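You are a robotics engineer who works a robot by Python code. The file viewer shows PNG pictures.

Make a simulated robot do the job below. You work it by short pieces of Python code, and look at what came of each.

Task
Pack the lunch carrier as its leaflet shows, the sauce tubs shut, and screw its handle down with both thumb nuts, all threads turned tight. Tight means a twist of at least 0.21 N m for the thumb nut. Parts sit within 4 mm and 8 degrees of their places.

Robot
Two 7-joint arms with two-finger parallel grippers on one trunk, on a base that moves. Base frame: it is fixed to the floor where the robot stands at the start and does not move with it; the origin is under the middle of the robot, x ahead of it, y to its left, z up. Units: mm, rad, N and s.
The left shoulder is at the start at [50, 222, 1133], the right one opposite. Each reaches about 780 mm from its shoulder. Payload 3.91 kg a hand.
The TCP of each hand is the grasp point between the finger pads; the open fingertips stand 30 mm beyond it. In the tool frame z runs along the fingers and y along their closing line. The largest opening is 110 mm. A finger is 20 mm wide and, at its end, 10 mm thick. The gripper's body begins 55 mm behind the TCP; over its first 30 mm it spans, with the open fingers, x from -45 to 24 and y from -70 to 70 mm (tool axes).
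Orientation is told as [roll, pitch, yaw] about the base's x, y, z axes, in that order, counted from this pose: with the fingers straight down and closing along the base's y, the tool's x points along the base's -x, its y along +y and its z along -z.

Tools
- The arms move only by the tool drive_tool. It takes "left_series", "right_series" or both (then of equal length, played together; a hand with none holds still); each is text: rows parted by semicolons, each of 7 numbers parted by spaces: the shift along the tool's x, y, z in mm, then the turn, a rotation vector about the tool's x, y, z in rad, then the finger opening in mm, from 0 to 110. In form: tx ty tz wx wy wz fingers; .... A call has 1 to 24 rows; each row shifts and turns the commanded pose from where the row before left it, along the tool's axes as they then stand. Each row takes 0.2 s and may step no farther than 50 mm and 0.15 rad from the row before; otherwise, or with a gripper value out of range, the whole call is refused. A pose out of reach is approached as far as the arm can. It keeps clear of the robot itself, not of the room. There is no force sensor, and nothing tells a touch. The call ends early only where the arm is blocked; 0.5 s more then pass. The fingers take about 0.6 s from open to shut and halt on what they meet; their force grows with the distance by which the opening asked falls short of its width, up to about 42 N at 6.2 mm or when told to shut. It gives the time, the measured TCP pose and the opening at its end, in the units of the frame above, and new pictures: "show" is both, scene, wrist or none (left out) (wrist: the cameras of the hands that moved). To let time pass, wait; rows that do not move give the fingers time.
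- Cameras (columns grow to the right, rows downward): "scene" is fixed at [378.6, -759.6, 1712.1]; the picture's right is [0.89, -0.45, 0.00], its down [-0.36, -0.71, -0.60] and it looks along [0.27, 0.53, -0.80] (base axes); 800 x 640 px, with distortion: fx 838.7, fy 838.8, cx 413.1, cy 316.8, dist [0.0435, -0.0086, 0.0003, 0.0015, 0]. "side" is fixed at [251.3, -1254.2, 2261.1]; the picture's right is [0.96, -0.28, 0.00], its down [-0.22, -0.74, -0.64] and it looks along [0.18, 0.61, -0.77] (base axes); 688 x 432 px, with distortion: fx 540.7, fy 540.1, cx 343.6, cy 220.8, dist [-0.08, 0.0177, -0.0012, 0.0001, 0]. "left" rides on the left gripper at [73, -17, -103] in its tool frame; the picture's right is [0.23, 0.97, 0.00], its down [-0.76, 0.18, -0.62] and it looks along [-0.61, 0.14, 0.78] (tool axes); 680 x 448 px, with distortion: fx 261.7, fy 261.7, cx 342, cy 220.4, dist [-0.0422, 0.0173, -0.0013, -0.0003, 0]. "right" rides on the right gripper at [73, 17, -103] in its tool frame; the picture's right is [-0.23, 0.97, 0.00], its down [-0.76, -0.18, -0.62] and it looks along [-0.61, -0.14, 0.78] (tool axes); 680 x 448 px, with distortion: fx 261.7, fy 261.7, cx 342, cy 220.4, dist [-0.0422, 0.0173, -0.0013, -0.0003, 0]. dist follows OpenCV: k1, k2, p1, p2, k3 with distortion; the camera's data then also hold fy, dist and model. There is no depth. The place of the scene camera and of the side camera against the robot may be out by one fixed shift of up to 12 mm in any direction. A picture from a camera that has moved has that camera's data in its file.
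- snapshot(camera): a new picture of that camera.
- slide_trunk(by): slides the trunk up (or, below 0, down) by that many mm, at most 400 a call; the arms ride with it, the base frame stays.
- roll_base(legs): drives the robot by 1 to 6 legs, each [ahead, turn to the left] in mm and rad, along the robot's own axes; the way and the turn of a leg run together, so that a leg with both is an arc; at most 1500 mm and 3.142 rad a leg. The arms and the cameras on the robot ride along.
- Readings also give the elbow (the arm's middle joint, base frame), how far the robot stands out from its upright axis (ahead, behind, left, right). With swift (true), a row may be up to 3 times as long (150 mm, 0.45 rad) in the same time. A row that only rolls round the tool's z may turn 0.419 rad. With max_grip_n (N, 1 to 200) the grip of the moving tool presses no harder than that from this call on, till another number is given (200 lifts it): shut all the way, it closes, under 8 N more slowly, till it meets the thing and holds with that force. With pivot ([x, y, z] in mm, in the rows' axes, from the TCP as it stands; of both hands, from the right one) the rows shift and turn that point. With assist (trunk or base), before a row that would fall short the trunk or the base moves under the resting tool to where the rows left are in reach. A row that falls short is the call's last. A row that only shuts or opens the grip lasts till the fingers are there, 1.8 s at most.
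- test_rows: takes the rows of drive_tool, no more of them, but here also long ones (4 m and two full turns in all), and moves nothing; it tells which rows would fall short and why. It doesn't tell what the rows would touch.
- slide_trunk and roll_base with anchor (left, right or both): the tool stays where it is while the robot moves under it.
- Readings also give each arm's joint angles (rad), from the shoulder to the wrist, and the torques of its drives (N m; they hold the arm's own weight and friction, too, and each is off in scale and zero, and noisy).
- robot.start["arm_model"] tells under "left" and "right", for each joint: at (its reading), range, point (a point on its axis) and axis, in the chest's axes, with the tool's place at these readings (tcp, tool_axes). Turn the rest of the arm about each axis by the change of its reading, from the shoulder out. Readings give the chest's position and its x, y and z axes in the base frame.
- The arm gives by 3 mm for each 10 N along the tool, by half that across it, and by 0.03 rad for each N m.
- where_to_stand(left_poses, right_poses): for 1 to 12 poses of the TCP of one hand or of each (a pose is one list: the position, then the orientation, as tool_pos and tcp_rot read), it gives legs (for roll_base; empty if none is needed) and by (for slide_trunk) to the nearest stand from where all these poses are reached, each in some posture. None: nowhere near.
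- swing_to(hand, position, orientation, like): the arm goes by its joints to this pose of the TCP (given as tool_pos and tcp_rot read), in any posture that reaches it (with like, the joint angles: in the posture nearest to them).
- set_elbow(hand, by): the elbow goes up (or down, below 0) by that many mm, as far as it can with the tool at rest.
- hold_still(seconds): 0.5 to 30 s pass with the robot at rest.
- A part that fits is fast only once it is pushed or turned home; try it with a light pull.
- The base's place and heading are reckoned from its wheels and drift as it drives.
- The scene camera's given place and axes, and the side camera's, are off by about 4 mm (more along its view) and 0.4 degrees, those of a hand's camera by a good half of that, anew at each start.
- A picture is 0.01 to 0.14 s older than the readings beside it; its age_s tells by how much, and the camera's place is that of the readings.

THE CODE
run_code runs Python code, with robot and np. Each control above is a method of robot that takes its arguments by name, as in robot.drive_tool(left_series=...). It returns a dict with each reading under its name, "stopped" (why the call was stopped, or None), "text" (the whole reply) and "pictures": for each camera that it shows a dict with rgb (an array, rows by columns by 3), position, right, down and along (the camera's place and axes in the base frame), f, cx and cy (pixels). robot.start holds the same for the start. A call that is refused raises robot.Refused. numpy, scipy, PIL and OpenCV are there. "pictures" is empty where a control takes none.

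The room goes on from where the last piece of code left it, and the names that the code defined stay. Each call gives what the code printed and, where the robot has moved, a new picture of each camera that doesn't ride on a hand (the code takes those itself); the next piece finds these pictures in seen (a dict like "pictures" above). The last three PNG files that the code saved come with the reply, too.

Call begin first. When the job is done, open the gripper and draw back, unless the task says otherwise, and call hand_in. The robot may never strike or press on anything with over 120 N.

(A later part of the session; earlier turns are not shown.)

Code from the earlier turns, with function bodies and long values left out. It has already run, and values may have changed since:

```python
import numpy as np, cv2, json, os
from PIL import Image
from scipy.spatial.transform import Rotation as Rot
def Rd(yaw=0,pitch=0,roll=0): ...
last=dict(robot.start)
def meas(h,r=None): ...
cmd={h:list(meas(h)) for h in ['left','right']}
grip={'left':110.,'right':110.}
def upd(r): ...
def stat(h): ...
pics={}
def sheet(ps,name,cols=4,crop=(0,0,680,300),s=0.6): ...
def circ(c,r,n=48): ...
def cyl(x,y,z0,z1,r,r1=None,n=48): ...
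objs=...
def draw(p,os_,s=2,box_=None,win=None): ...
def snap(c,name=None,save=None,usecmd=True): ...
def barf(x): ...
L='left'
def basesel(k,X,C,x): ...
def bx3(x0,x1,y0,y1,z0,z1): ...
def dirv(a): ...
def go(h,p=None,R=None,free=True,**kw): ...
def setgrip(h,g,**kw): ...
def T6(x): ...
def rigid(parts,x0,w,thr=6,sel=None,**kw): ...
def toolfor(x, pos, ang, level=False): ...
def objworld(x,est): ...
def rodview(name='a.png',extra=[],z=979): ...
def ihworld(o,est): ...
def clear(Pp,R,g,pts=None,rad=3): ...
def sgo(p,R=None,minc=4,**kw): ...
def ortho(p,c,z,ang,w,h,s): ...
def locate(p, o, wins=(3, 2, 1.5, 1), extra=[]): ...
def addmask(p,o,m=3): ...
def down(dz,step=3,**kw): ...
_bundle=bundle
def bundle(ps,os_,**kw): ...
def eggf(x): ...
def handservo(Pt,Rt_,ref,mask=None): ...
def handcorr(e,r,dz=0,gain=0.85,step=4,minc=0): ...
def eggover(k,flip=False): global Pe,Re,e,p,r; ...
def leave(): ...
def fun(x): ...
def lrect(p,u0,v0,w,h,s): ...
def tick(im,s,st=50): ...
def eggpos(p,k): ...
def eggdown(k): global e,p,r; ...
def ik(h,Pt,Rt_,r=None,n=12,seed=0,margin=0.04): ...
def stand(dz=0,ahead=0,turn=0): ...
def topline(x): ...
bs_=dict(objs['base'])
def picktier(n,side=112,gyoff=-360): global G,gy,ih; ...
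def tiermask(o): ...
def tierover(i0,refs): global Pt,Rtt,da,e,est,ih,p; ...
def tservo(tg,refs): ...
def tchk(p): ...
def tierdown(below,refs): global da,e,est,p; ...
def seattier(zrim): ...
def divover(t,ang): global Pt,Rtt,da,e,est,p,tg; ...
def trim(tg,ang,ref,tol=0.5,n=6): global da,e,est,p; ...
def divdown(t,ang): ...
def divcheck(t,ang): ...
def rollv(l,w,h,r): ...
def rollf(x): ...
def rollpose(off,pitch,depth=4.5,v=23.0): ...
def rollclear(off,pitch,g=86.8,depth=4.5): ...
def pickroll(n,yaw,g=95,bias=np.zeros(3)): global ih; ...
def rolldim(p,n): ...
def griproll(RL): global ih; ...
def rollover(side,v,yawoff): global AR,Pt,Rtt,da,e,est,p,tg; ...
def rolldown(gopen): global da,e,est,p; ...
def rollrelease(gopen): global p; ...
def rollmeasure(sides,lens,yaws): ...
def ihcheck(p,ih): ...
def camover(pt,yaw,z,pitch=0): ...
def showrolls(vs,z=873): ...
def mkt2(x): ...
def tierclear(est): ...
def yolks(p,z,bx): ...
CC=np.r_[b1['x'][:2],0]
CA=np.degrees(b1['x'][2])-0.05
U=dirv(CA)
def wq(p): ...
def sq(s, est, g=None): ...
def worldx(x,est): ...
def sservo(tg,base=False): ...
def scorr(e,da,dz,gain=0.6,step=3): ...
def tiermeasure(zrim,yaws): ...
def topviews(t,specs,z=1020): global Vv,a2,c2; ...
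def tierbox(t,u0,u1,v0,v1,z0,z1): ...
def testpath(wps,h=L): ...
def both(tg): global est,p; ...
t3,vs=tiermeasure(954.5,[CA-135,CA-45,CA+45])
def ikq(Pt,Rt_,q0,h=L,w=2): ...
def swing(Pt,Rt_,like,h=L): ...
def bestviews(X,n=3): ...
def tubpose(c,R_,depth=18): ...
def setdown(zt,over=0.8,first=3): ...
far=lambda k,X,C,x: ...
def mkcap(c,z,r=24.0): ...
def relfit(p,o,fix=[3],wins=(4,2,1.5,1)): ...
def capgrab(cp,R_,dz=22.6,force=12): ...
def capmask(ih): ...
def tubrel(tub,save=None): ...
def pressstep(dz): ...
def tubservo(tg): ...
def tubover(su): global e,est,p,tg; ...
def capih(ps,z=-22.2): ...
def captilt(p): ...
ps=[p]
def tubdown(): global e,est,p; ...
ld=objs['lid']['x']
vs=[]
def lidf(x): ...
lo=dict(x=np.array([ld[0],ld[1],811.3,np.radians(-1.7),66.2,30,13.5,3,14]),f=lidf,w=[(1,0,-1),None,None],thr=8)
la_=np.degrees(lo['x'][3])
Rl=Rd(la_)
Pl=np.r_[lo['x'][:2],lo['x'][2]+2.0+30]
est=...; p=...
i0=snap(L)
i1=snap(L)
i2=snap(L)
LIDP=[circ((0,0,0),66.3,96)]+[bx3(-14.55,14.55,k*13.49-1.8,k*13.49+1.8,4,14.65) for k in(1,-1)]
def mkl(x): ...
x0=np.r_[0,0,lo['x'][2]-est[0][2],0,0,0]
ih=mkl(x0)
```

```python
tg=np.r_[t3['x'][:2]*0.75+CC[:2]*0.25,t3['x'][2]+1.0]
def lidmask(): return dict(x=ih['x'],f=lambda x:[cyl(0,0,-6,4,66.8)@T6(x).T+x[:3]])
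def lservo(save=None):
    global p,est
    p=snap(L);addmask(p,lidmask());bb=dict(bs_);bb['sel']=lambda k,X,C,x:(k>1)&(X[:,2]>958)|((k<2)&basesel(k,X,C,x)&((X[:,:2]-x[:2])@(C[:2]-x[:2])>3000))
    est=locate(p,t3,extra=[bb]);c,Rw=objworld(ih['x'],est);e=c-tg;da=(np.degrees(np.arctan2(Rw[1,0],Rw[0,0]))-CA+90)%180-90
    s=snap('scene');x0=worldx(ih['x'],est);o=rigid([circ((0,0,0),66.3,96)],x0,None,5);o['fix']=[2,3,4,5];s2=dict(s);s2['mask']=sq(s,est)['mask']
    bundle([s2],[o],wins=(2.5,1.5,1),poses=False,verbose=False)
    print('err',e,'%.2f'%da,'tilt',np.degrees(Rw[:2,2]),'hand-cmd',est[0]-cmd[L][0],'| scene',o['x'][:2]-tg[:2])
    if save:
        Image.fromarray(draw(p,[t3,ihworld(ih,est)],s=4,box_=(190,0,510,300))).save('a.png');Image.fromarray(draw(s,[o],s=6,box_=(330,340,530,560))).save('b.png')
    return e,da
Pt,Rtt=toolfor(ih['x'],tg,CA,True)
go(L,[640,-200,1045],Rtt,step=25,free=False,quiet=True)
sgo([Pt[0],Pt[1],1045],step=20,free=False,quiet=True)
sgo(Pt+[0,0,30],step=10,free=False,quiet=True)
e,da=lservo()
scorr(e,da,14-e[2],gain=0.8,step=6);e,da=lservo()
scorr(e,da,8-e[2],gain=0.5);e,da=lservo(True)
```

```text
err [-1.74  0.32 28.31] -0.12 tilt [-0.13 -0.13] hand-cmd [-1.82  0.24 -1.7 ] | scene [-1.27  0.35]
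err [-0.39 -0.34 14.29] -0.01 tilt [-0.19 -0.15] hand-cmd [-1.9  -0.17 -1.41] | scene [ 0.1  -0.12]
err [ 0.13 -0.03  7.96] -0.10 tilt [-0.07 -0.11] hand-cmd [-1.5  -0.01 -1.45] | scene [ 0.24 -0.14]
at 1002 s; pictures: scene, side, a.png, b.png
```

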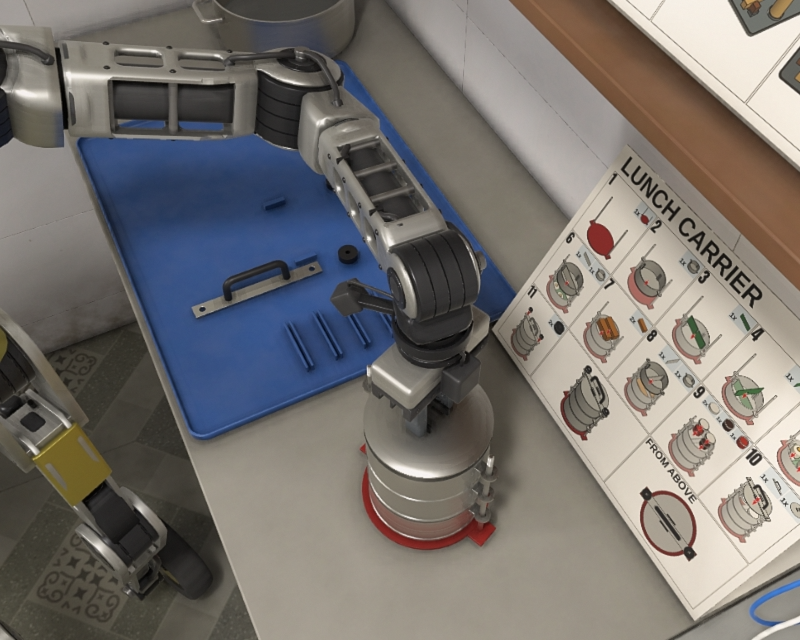

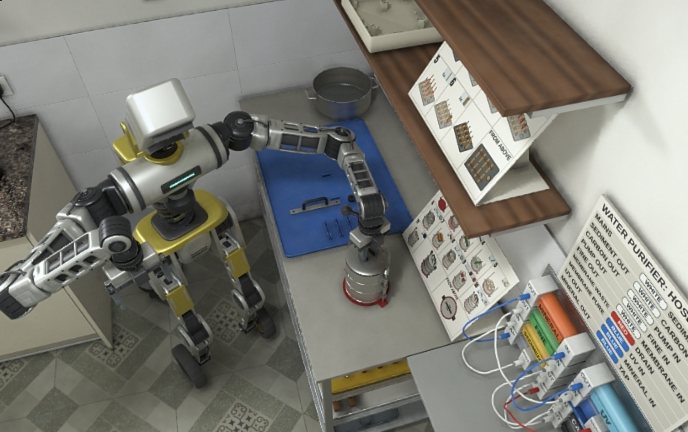

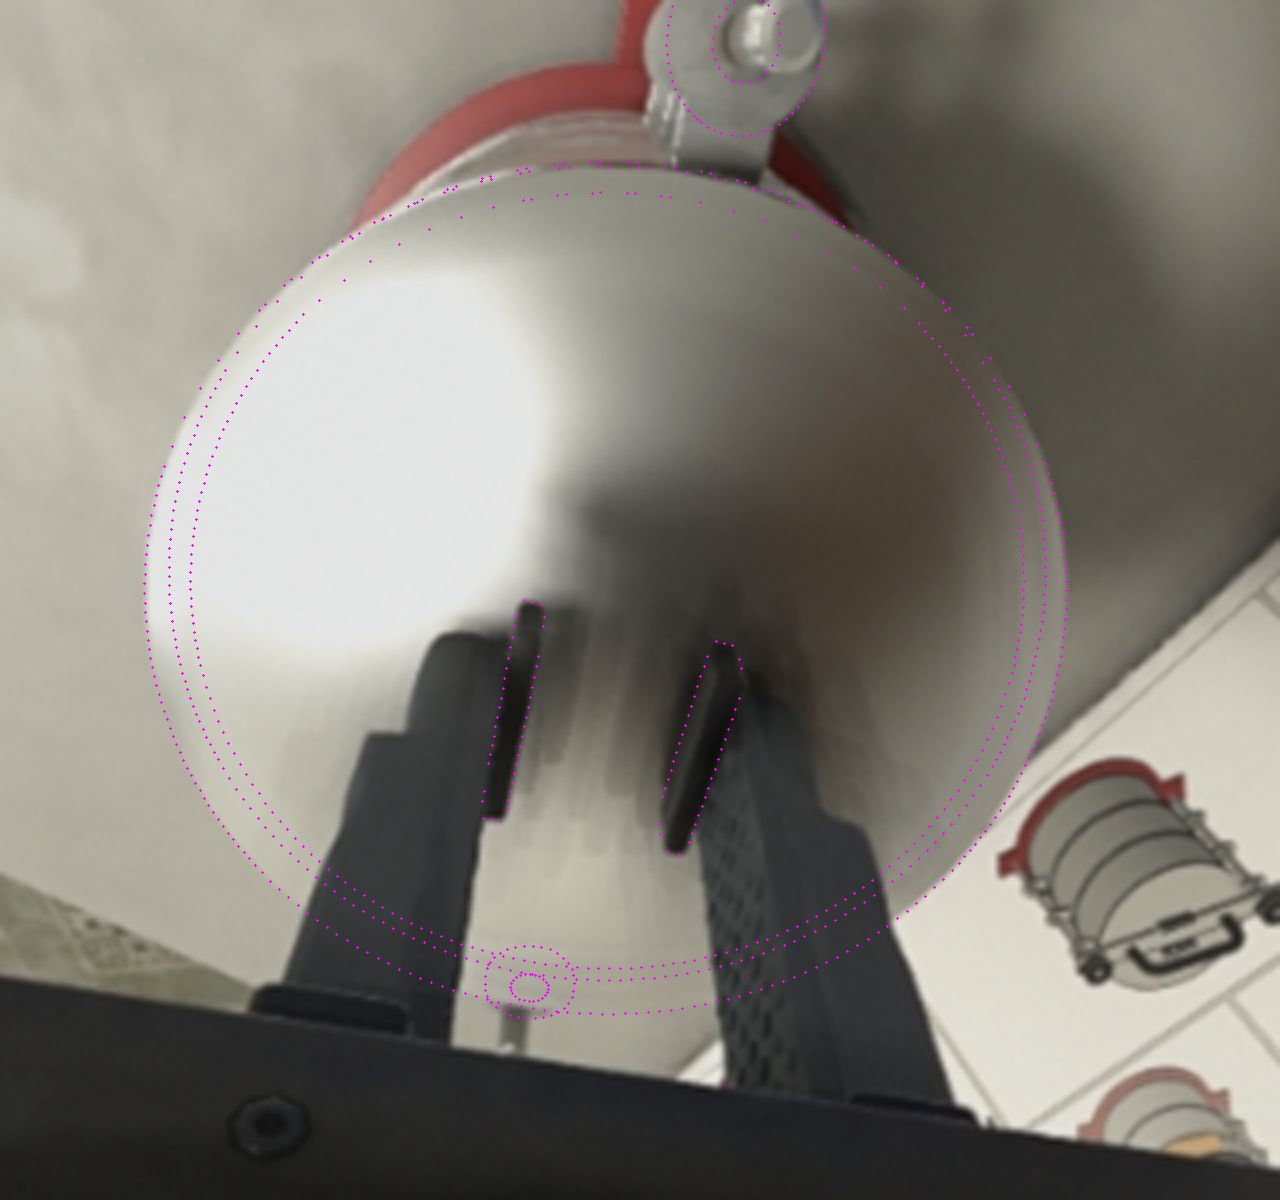

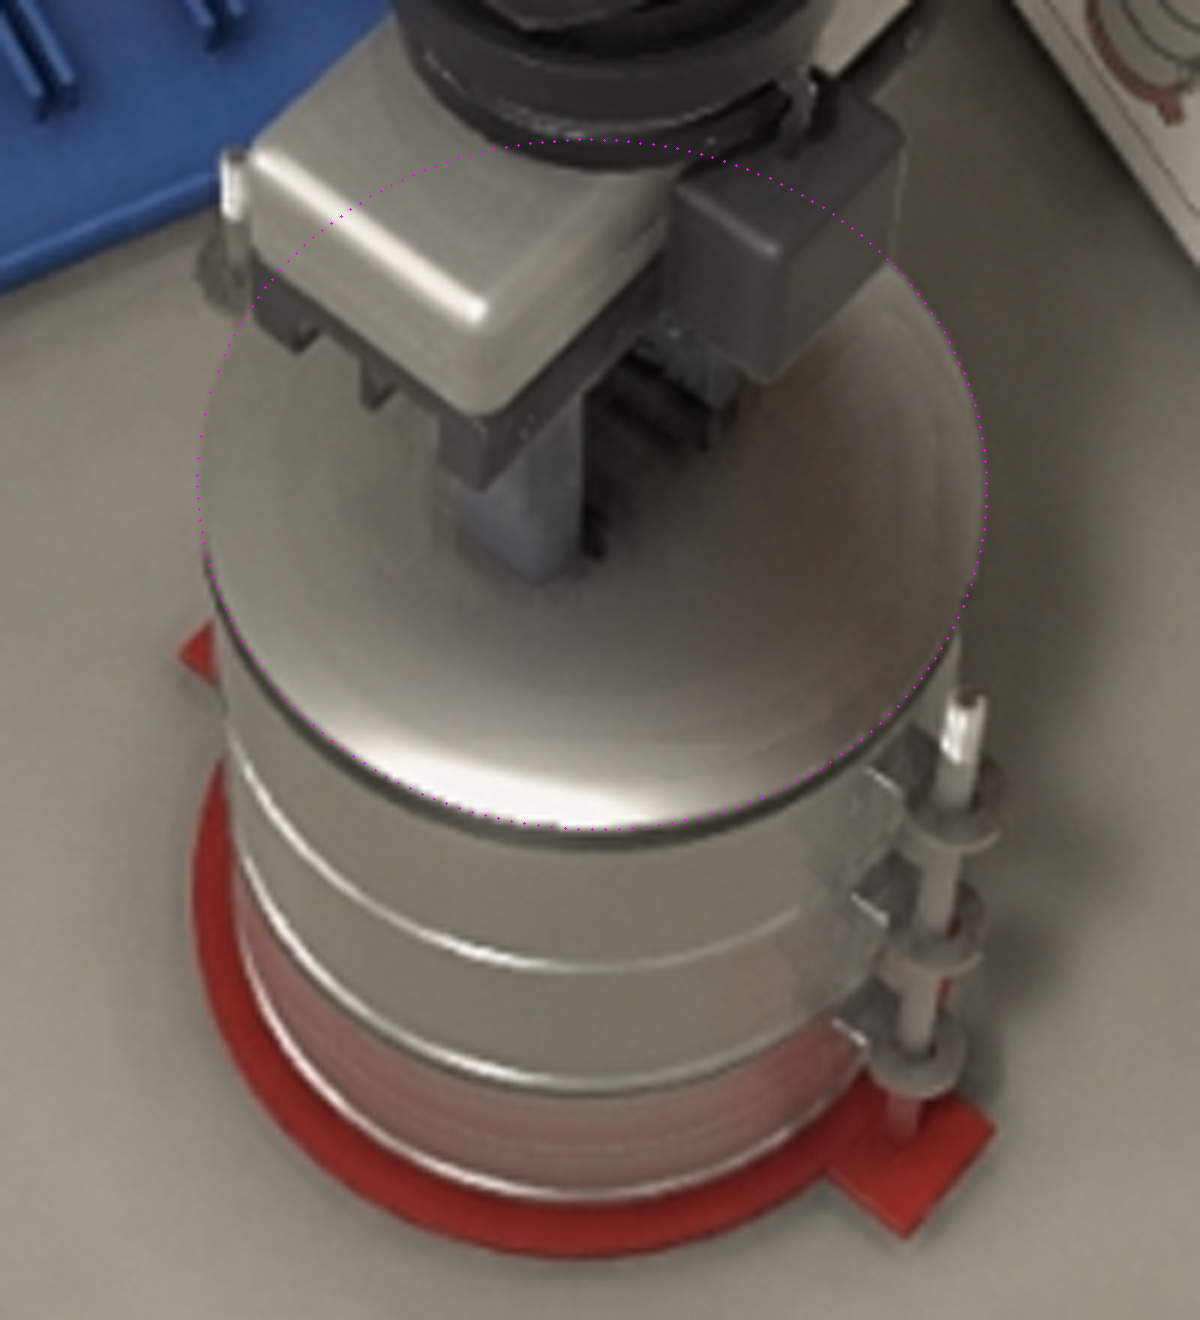

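```python
for z in (5,3,1,-1,-2.5):
    scorr(e*0,0,z-e[2],step=1.5);e,da=lservo(z<=1)
    if e[2]>z+1.3: break
chk=mkl(ih['x']);chk['prior']=ih['prior'];bundle([wq(p)],[chk],wins=(3,2,1.5,1),poses=False);print(chk['x'][:3]-ih['x'][:3],np.degrees(chk['x'][3:]-ih['x'][3:]))
```

```text
err [-0.02  0.39  5.43] -0.07 tilt [-0.14 -0.1 ] hand-cmd [-1.69  0.41 -1.01] | scene [0.29 0.27]
err [0.5  0.46 3.3 ] -0.06 tilt [-0.11 -0.15] hand-cmd [-1.16  0.46 -0.71] | scene [0.43 0.51]
err [-0.06 -0.54  1.4 ] -0.00 tilt [-0.08 -0.07] hand-cmd [-1.7  -0.5  -0.31] | scene [0.25 0.1 ]
err [ 0.   -0.31  0.61] 0.00 tilt [-0.09 -0.08] hand-cmd [-1.64 -0.27  1.3 ] | scene [0.62 0.77]
n 6 median |r| 0.094 inl 1.0
[ 0.9  -0.13 -0.06] [-0.09 -0.13 -0.03]
at 1005 s; pictures: scene, side, a.png, b.png
```

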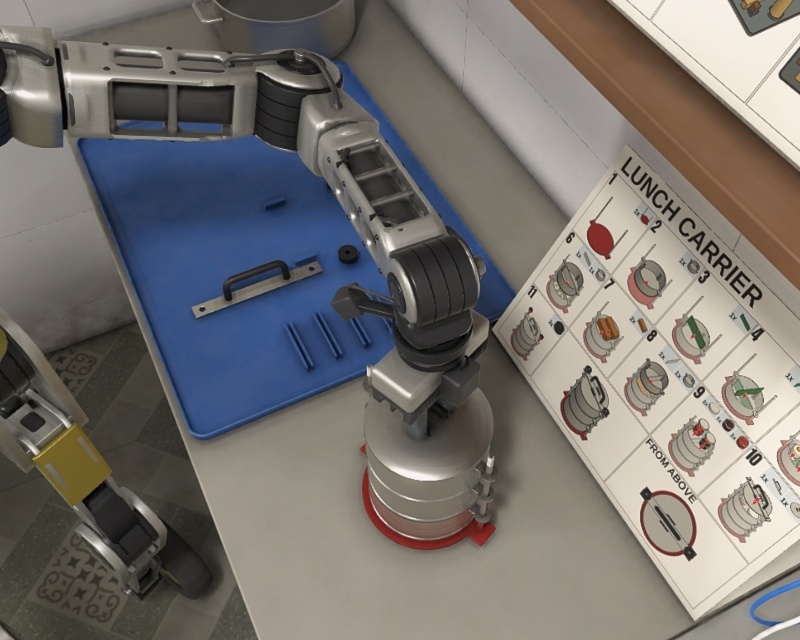

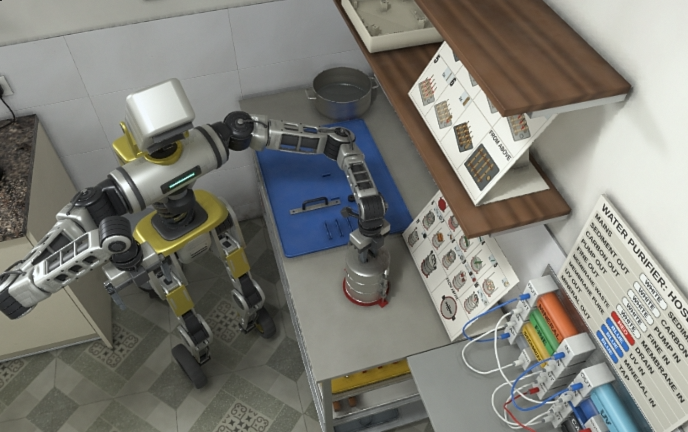

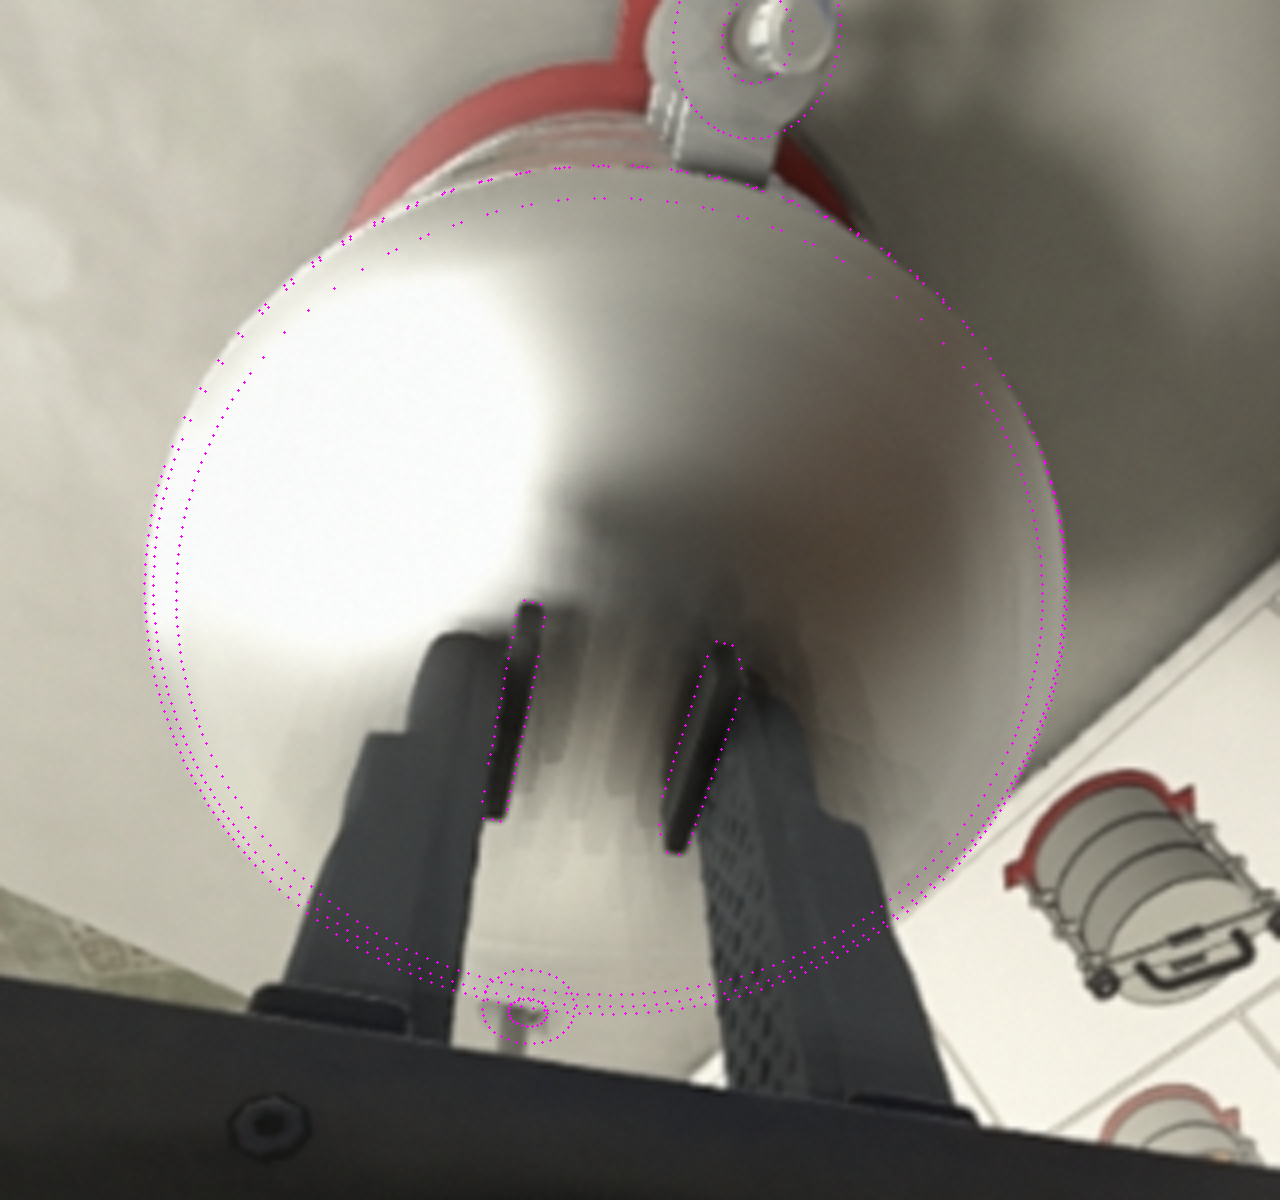

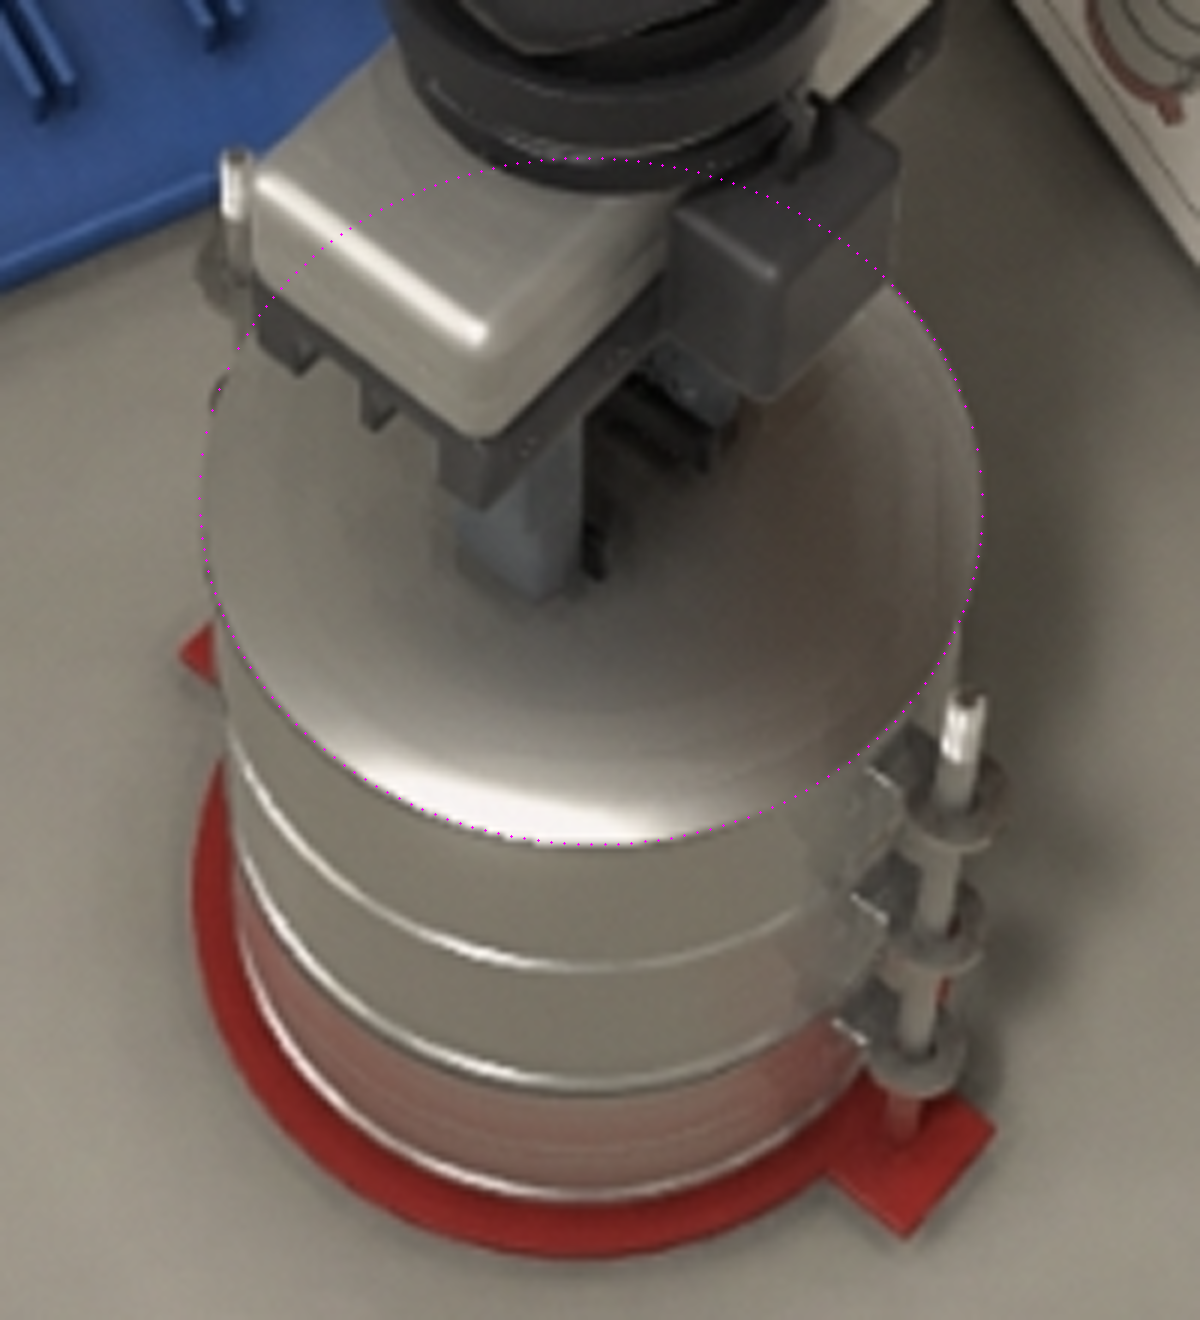

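```python
import inspect
print(cmd[L], meas(L), grip)
```

```text
[array([ 587.87, -391.3 ,  988.94]), array([[-0.37,  0.93, -0.  ],
       [ 0.93,  0.37, -0.  ],
       [-0.  , -0.  , -1.  ]])] (array([ 586.4, -391.8,  991.6]), array([[-0.37,  0.93,  0.  ],
       [ 0.93,  0.37, -0.  ],
       [-0.  ,  0.  , -1.  ]])) {'left': 0, 'right': 110.0}
at 1005 s; pictures: none, as the robot has not moved
```

```python
down(-2,step=1)
setgrip(L,36,max_grip_n=200);setgrip(L,46)
p=snap(L,'lidrel',save='a.png')
down(-20,step=5);down(-30,step=10)
p=snap(L,'lidrel2',save='b.png');s=snap('scene')
Image.fromarray(cv2.resize(s['rgb'][340:560,330:530],None,fx=5,fy=5,interpolation=cv2.INTER_CUBIC)).save('c.png')
print(meas(L))
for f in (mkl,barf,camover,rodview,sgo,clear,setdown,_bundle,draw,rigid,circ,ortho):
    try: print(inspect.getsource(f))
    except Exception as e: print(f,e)
print(LIDP, objs.keys())
```

```text
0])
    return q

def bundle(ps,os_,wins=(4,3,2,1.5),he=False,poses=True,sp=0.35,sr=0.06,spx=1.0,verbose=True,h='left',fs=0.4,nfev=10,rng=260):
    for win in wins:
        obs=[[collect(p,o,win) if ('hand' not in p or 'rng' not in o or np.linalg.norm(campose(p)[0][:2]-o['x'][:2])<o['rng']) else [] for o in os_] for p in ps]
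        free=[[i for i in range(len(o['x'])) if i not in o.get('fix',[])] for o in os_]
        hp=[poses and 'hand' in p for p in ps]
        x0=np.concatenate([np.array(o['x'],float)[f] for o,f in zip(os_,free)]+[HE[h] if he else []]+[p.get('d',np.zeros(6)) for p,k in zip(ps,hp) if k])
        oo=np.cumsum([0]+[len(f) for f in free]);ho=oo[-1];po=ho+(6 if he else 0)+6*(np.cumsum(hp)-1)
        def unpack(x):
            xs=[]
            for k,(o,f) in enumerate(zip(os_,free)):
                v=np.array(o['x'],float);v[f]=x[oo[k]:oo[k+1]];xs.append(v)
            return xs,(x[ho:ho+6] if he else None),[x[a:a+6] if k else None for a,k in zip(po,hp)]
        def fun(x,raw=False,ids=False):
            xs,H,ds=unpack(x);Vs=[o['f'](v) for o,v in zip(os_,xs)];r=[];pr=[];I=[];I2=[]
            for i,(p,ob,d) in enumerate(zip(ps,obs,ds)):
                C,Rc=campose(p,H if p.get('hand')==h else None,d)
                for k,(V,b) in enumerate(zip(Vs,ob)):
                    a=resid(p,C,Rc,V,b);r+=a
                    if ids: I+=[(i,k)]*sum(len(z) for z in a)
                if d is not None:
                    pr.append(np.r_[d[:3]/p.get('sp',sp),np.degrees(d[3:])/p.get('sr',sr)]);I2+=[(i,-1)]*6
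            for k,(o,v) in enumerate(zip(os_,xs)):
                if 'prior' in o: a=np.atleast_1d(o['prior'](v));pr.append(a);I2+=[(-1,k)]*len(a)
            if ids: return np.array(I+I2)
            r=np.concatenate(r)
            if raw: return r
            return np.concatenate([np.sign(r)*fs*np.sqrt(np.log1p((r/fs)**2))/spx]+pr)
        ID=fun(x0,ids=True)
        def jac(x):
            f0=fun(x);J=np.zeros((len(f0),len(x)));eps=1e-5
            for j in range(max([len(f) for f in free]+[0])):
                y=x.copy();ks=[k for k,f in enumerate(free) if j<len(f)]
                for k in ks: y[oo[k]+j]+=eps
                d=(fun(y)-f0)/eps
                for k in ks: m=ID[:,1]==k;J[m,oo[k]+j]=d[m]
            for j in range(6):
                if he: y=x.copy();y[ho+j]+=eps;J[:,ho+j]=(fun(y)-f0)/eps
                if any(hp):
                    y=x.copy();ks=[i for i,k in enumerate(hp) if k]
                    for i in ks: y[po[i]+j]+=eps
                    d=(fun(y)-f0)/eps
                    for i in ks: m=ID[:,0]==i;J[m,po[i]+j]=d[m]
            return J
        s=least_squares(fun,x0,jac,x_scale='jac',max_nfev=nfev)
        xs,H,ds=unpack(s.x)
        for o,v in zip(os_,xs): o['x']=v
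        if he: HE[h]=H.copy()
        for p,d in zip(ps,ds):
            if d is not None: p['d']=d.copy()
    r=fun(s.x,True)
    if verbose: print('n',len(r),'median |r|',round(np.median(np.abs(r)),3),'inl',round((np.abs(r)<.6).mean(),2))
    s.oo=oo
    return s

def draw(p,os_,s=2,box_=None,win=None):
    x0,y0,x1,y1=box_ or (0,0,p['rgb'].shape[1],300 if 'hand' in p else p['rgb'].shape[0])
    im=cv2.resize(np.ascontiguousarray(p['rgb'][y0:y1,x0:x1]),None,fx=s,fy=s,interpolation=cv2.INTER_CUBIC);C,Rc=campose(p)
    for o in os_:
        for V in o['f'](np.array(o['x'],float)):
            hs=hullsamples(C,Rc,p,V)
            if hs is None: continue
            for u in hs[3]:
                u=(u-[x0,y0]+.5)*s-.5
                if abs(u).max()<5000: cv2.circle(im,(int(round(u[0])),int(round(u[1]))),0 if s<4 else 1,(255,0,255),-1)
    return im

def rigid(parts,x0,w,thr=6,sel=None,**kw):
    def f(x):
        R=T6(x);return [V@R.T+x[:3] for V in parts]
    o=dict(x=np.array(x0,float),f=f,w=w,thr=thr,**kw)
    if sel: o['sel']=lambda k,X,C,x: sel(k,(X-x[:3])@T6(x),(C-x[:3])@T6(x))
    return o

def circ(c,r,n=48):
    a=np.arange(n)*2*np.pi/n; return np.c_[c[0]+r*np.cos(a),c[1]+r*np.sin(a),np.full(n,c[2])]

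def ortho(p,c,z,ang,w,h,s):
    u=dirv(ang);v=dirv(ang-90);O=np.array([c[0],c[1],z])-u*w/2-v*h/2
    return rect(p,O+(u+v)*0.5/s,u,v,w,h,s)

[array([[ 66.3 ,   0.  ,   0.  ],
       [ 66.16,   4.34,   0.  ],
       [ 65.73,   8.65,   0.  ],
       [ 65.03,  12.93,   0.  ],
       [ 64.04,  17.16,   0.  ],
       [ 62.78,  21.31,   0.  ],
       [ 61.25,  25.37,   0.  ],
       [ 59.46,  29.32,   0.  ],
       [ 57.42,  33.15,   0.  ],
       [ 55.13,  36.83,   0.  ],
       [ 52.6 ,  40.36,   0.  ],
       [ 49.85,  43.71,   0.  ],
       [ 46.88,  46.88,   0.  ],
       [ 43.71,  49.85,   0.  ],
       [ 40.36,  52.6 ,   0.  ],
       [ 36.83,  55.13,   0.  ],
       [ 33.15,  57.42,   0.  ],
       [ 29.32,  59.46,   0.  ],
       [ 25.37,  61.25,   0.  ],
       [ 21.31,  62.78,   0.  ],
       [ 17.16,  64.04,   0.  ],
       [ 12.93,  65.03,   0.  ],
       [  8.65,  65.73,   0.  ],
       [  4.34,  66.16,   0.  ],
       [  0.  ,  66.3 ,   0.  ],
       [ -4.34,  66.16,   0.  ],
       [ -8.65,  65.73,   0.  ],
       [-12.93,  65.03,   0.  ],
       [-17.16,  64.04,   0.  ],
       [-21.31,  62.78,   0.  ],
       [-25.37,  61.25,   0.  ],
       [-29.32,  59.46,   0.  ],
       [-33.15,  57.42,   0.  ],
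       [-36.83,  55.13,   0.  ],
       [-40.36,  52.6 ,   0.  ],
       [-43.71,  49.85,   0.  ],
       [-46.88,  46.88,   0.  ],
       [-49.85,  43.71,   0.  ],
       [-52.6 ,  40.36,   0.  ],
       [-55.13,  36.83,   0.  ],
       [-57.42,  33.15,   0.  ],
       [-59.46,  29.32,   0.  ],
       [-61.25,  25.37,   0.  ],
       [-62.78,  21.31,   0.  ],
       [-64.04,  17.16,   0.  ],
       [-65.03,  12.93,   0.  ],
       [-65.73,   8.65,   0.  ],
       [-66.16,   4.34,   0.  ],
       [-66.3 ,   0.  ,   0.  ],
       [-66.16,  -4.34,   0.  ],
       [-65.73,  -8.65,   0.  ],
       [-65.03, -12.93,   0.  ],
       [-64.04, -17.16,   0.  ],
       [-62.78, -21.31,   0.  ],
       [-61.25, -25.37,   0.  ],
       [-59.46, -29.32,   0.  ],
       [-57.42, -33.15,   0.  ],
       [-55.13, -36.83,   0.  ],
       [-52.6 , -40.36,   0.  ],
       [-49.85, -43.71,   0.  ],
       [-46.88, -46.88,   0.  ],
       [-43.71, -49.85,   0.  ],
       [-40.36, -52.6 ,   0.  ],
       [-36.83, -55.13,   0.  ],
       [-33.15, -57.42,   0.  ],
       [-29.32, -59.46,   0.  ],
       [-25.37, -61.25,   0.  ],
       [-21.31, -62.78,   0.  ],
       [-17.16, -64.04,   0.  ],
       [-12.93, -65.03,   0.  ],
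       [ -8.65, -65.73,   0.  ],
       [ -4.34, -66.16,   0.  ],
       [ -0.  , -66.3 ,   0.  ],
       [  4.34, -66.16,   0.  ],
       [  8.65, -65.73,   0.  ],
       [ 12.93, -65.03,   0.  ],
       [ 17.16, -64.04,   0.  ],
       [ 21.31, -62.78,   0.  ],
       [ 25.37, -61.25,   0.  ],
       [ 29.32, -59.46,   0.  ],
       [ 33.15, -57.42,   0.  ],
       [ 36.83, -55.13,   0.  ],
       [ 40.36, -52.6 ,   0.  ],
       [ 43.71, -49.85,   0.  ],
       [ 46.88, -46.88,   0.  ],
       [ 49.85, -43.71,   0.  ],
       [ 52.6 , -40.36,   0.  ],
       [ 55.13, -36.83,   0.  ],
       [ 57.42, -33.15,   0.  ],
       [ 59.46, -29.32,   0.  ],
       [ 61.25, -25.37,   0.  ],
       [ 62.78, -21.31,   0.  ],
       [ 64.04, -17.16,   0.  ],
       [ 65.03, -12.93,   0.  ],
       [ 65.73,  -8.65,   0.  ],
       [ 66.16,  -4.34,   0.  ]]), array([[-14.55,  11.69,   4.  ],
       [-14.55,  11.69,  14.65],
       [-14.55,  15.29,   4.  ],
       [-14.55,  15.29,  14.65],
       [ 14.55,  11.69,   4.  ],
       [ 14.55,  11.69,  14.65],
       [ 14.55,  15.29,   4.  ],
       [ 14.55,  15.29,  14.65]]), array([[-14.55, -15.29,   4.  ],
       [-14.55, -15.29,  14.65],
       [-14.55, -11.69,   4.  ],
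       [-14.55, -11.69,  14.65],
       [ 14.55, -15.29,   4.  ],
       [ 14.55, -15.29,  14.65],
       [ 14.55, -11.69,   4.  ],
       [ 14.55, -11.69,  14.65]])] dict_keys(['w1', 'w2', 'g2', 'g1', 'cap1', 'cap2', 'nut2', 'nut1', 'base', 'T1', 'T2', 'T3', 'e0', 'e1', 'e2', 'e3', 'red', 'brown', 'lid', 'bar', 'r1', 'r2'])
at 1009 s; pictures: scene, side, a.png, b.png, c.png
```

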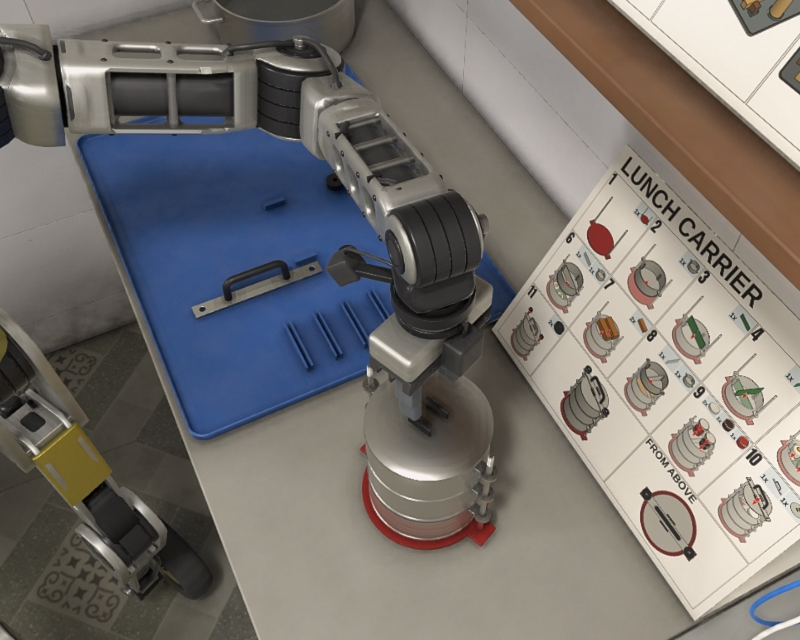

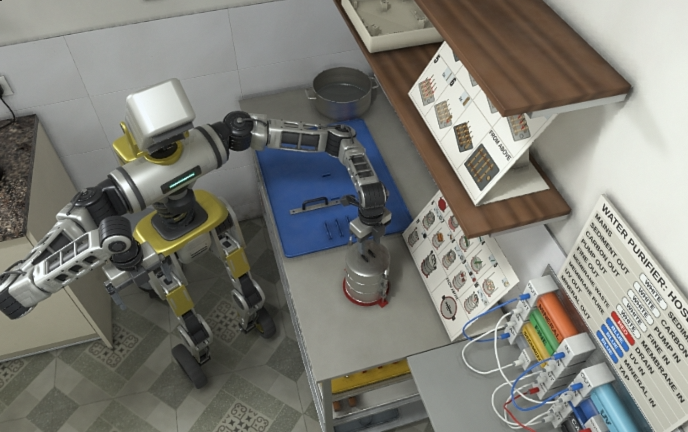

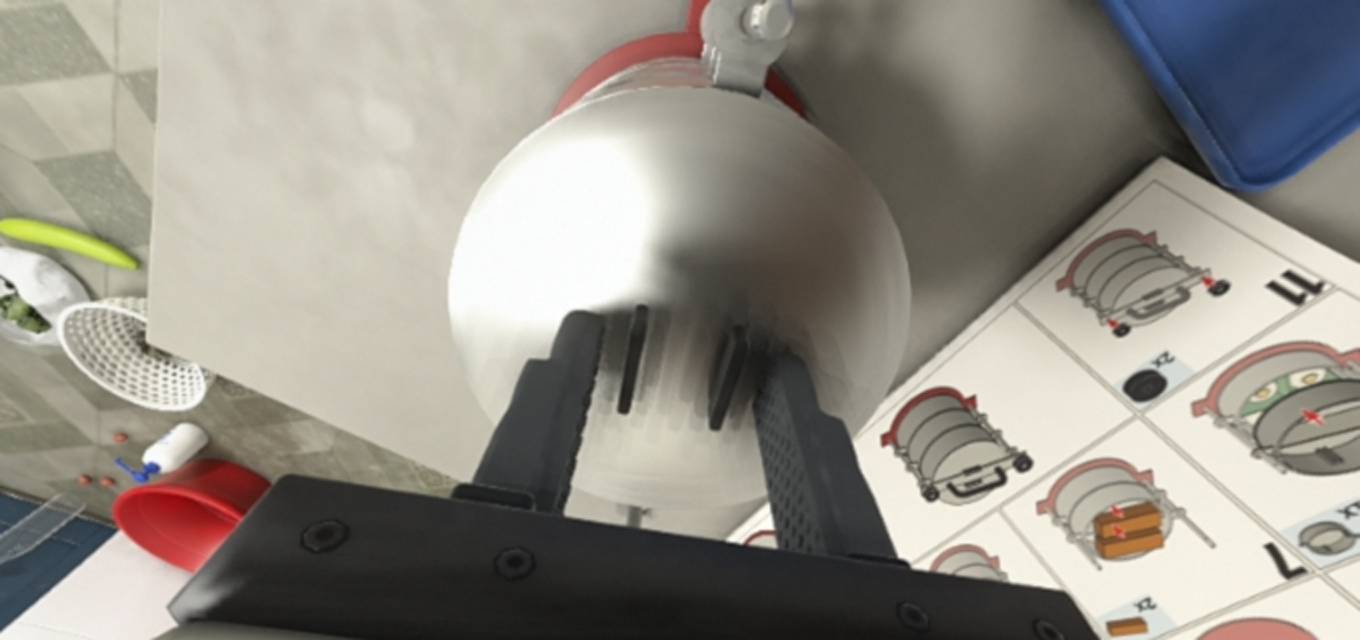

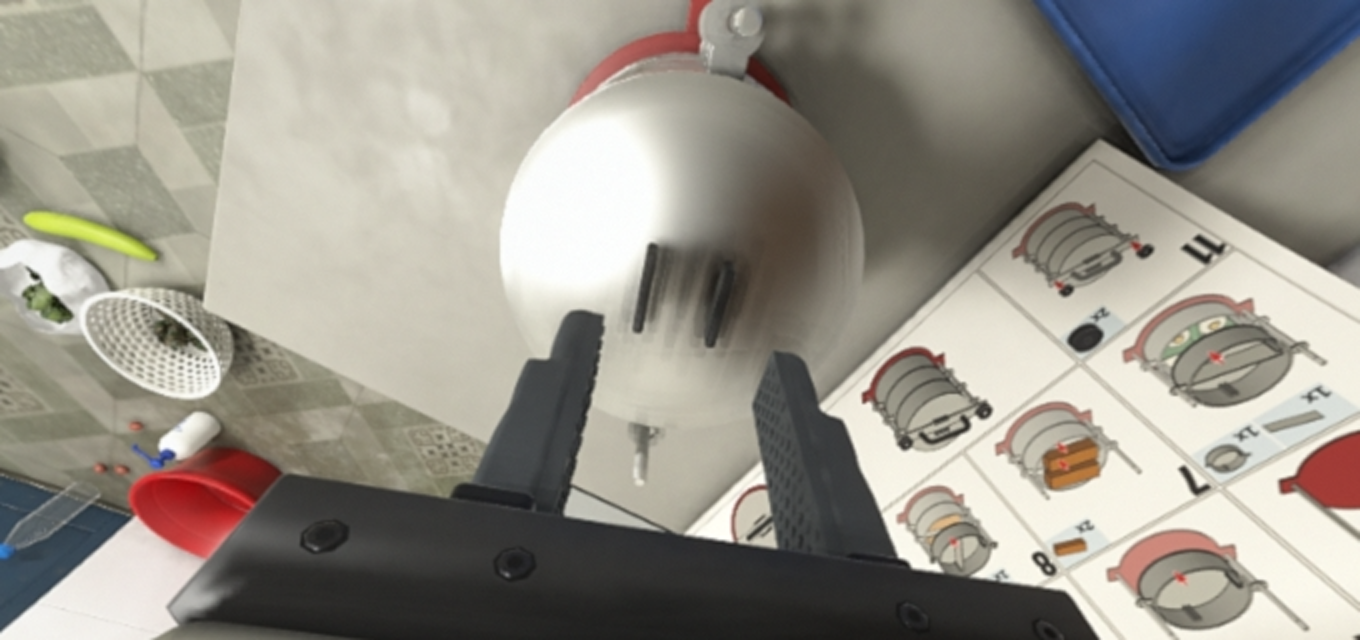

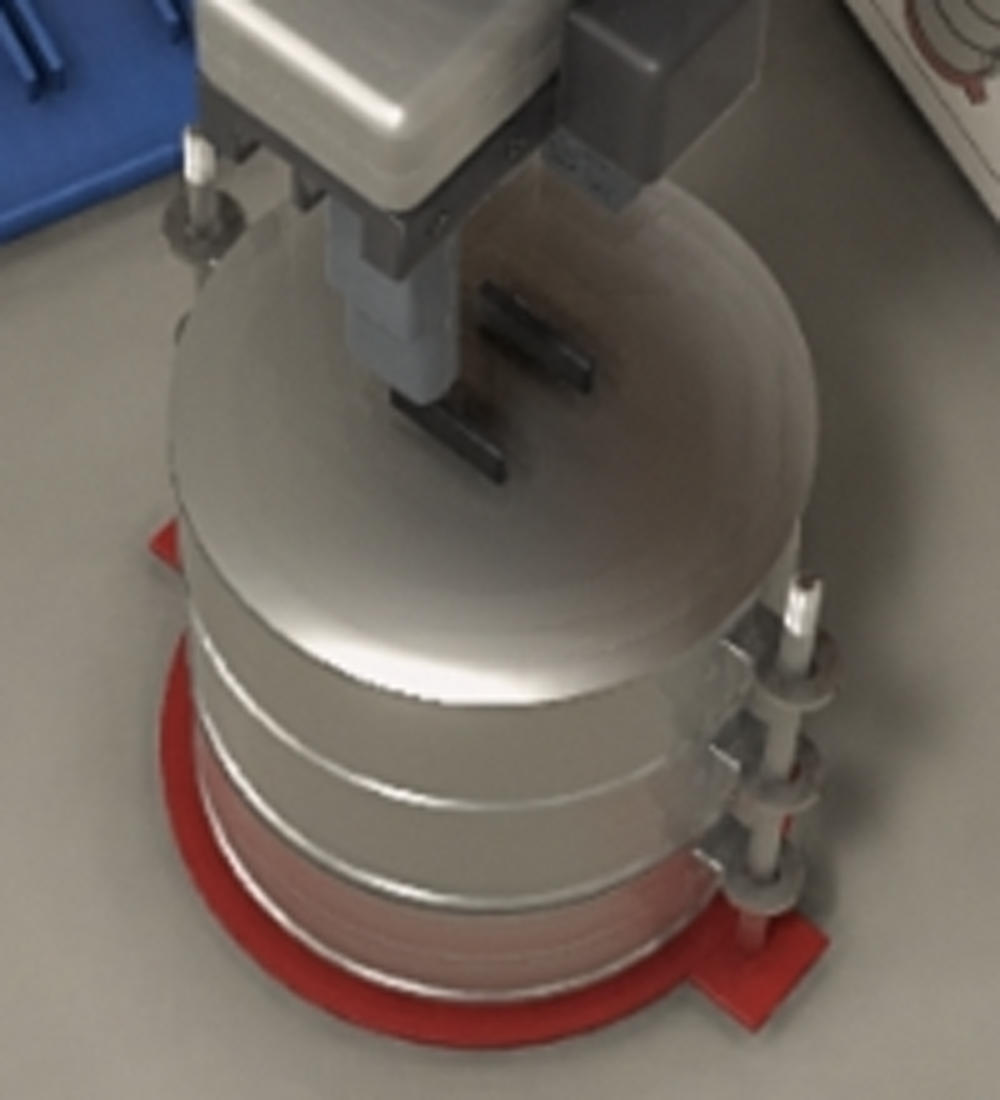

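```python
print(testpath([(np.r_[CC,1050],Rd(CA,0)),(np.r_[CC,1050],Rd(CA-90,0)),(np.r_[CC,1050],Rd(CA-180,0))]))
ps=[pics['lidrel2']]
for yaw,off in ((CA,-25),(CA-90,0),(CA-180,-25)):
    P_=np.r_[CC[:2],1045]+off*dirv(yaw)
    sgo(P_,Rd(yaw,0),quiet=True,rstep=0.25 if False else 0.12)
    ps.append(snap(L,'lidv%d'%len(ps)))
stat(L)
lid=mkl(np.r_[586.3,-390.4,955.8,0,0,np.radians(CA)])
bb=dict(bs_);bb['sel']=lambda k,X,C,x:(k>1)&(X[:,2]>958)|((k<2)&basesel(k,X,C,x)&((X[:,:2]-x[:2])@(C[:2]-x[:2])>3000));bb['fix']=list(range(10))
for q in ps: q['sp']=1.0;q['sr']=0.1
bundle(ps,[lid,bb],wins=(3,2,1.5,1))
print(lid['x'][:3],np.degrees(lid['x'][3:]),[q['d'][:3] for q in ps])
sheet([draw(q,[lid,bb],s=3,box_=(190,0,510,280)) for q in ps],'a.png',cols=2,s=1)
```

```text
Traceback (most recent call last):
  File "code172", line 2, in <module>
    print(testpath([(np.r_[CC,1050],Rd(CA,0)),(np.r_[CC,1050],Rd(CA-90,0)),(np.r_[CC,1050],Rd(CA-180,0))]))
          ~~~~~~~~^^^^^^^^^^^^^^^^^^^^^^^^^^^^^^^^^^^^^^^^^^^^^^^^^^^^^^^^^^^^^^^^^^^^^^^^^^^^^^^^^^^^^^^^
  File "code119", line 4, in testpath
    rows+=list(mkrows(p0,R0,np.array(p1,float),R1,grip[h],grip[h],step=400,rstep=1.2));p0,R0=np.array(p1,float),R1
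               ~~~~~~^^^^^^^^^^^^^^^^^^^^^^^^^^^^^^^^^^^^^^^^^^^^^^^^^^^^^^^^^^^^^^^^
  File "code4", line 20, in mkrows
    n=int(max(nmin,np.ceil(np.linalg.norm(p1-p0)/step),np.ceil(np.linalg.norm(rv)/rstep)))
                                          ~~^~~
ValueError: operands could not be broadcast together with shapes (4,) (3,)
at 1009 s; pictures: none, as the robot has not moved
```

```python
print(CC,U)
C2=CC[:2]
print(testpath([(np.r_[C2,1050],Rd(CA,0)),(np.r_[C2,1050],Rd(CA-90,0)),(np.r_[C2,1050],Rd(CA-180,0))]))
ps=[pics['lidrel2']]
for yaw,off in ((CA,-25),(CA-90,0),(CA-180,-25)):
    P_=np.r_[C2,1045]+off*dirv(yaw)
    sgo(P_,Rd(yaw,0),quiet=True)
    ps.append(snap(L,'lidv%d'%len(ps)))
stat(L)
lid=mkl(np.r_[586.3,-390.4,955.8,0,0,np.radians(CA)])
bb=dict(bs_);bb['sel']=lambda k,X,C,x:(k>1)&(X[:,2]>958)|((k<2)&basesel(k,X,C,x)&((X[:,:2]-x[:2])@(C[:2]-x[:2])>3000));bb['fix']=list(range(10))
for q in ps: q['sp']=1.0;q['sr']=0.1
bundle(ps,[lid,bb],wins=(3,2,1.5,1))
print(lid['x'][:3],np.degrees(lid['x'][3:]),[q['d'][:3] for q in ps])
sheet([draw(q,[lid,bb],s=3,box_=(190,0,510,280)) for q in ps],'a.png',cols=2,s=1)
```

```text
[ 585.04 -390.78    0.  ] [ 0.37 -0.93  0.  ]
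every row is in reach
left t=1016 pos [ 593.5 -413.4 1043.9] rpy [ -0.17  -0.29 111.84] gap 46.6 err [-0.81  0.54 -0.99] rerr [ 0.32 -0.05 -0.14] q [ 1.35  0.9  -1.2   1.41  1.4  -1.75 -2.72] 
n 495 median |r| 0.12 inl 0.91
[ 585.88 -390.69  956.98] [  0.15   0.82 -68.08] [array([-1.17,  0.21, -0.38]), array([-0.99,  0.27, -0.34]), array([-0.69, -0.2 , -0.21]), array([-1.36, -0.06,  0.28])]
at 1016 s; pictures: scene, side, a.png
```

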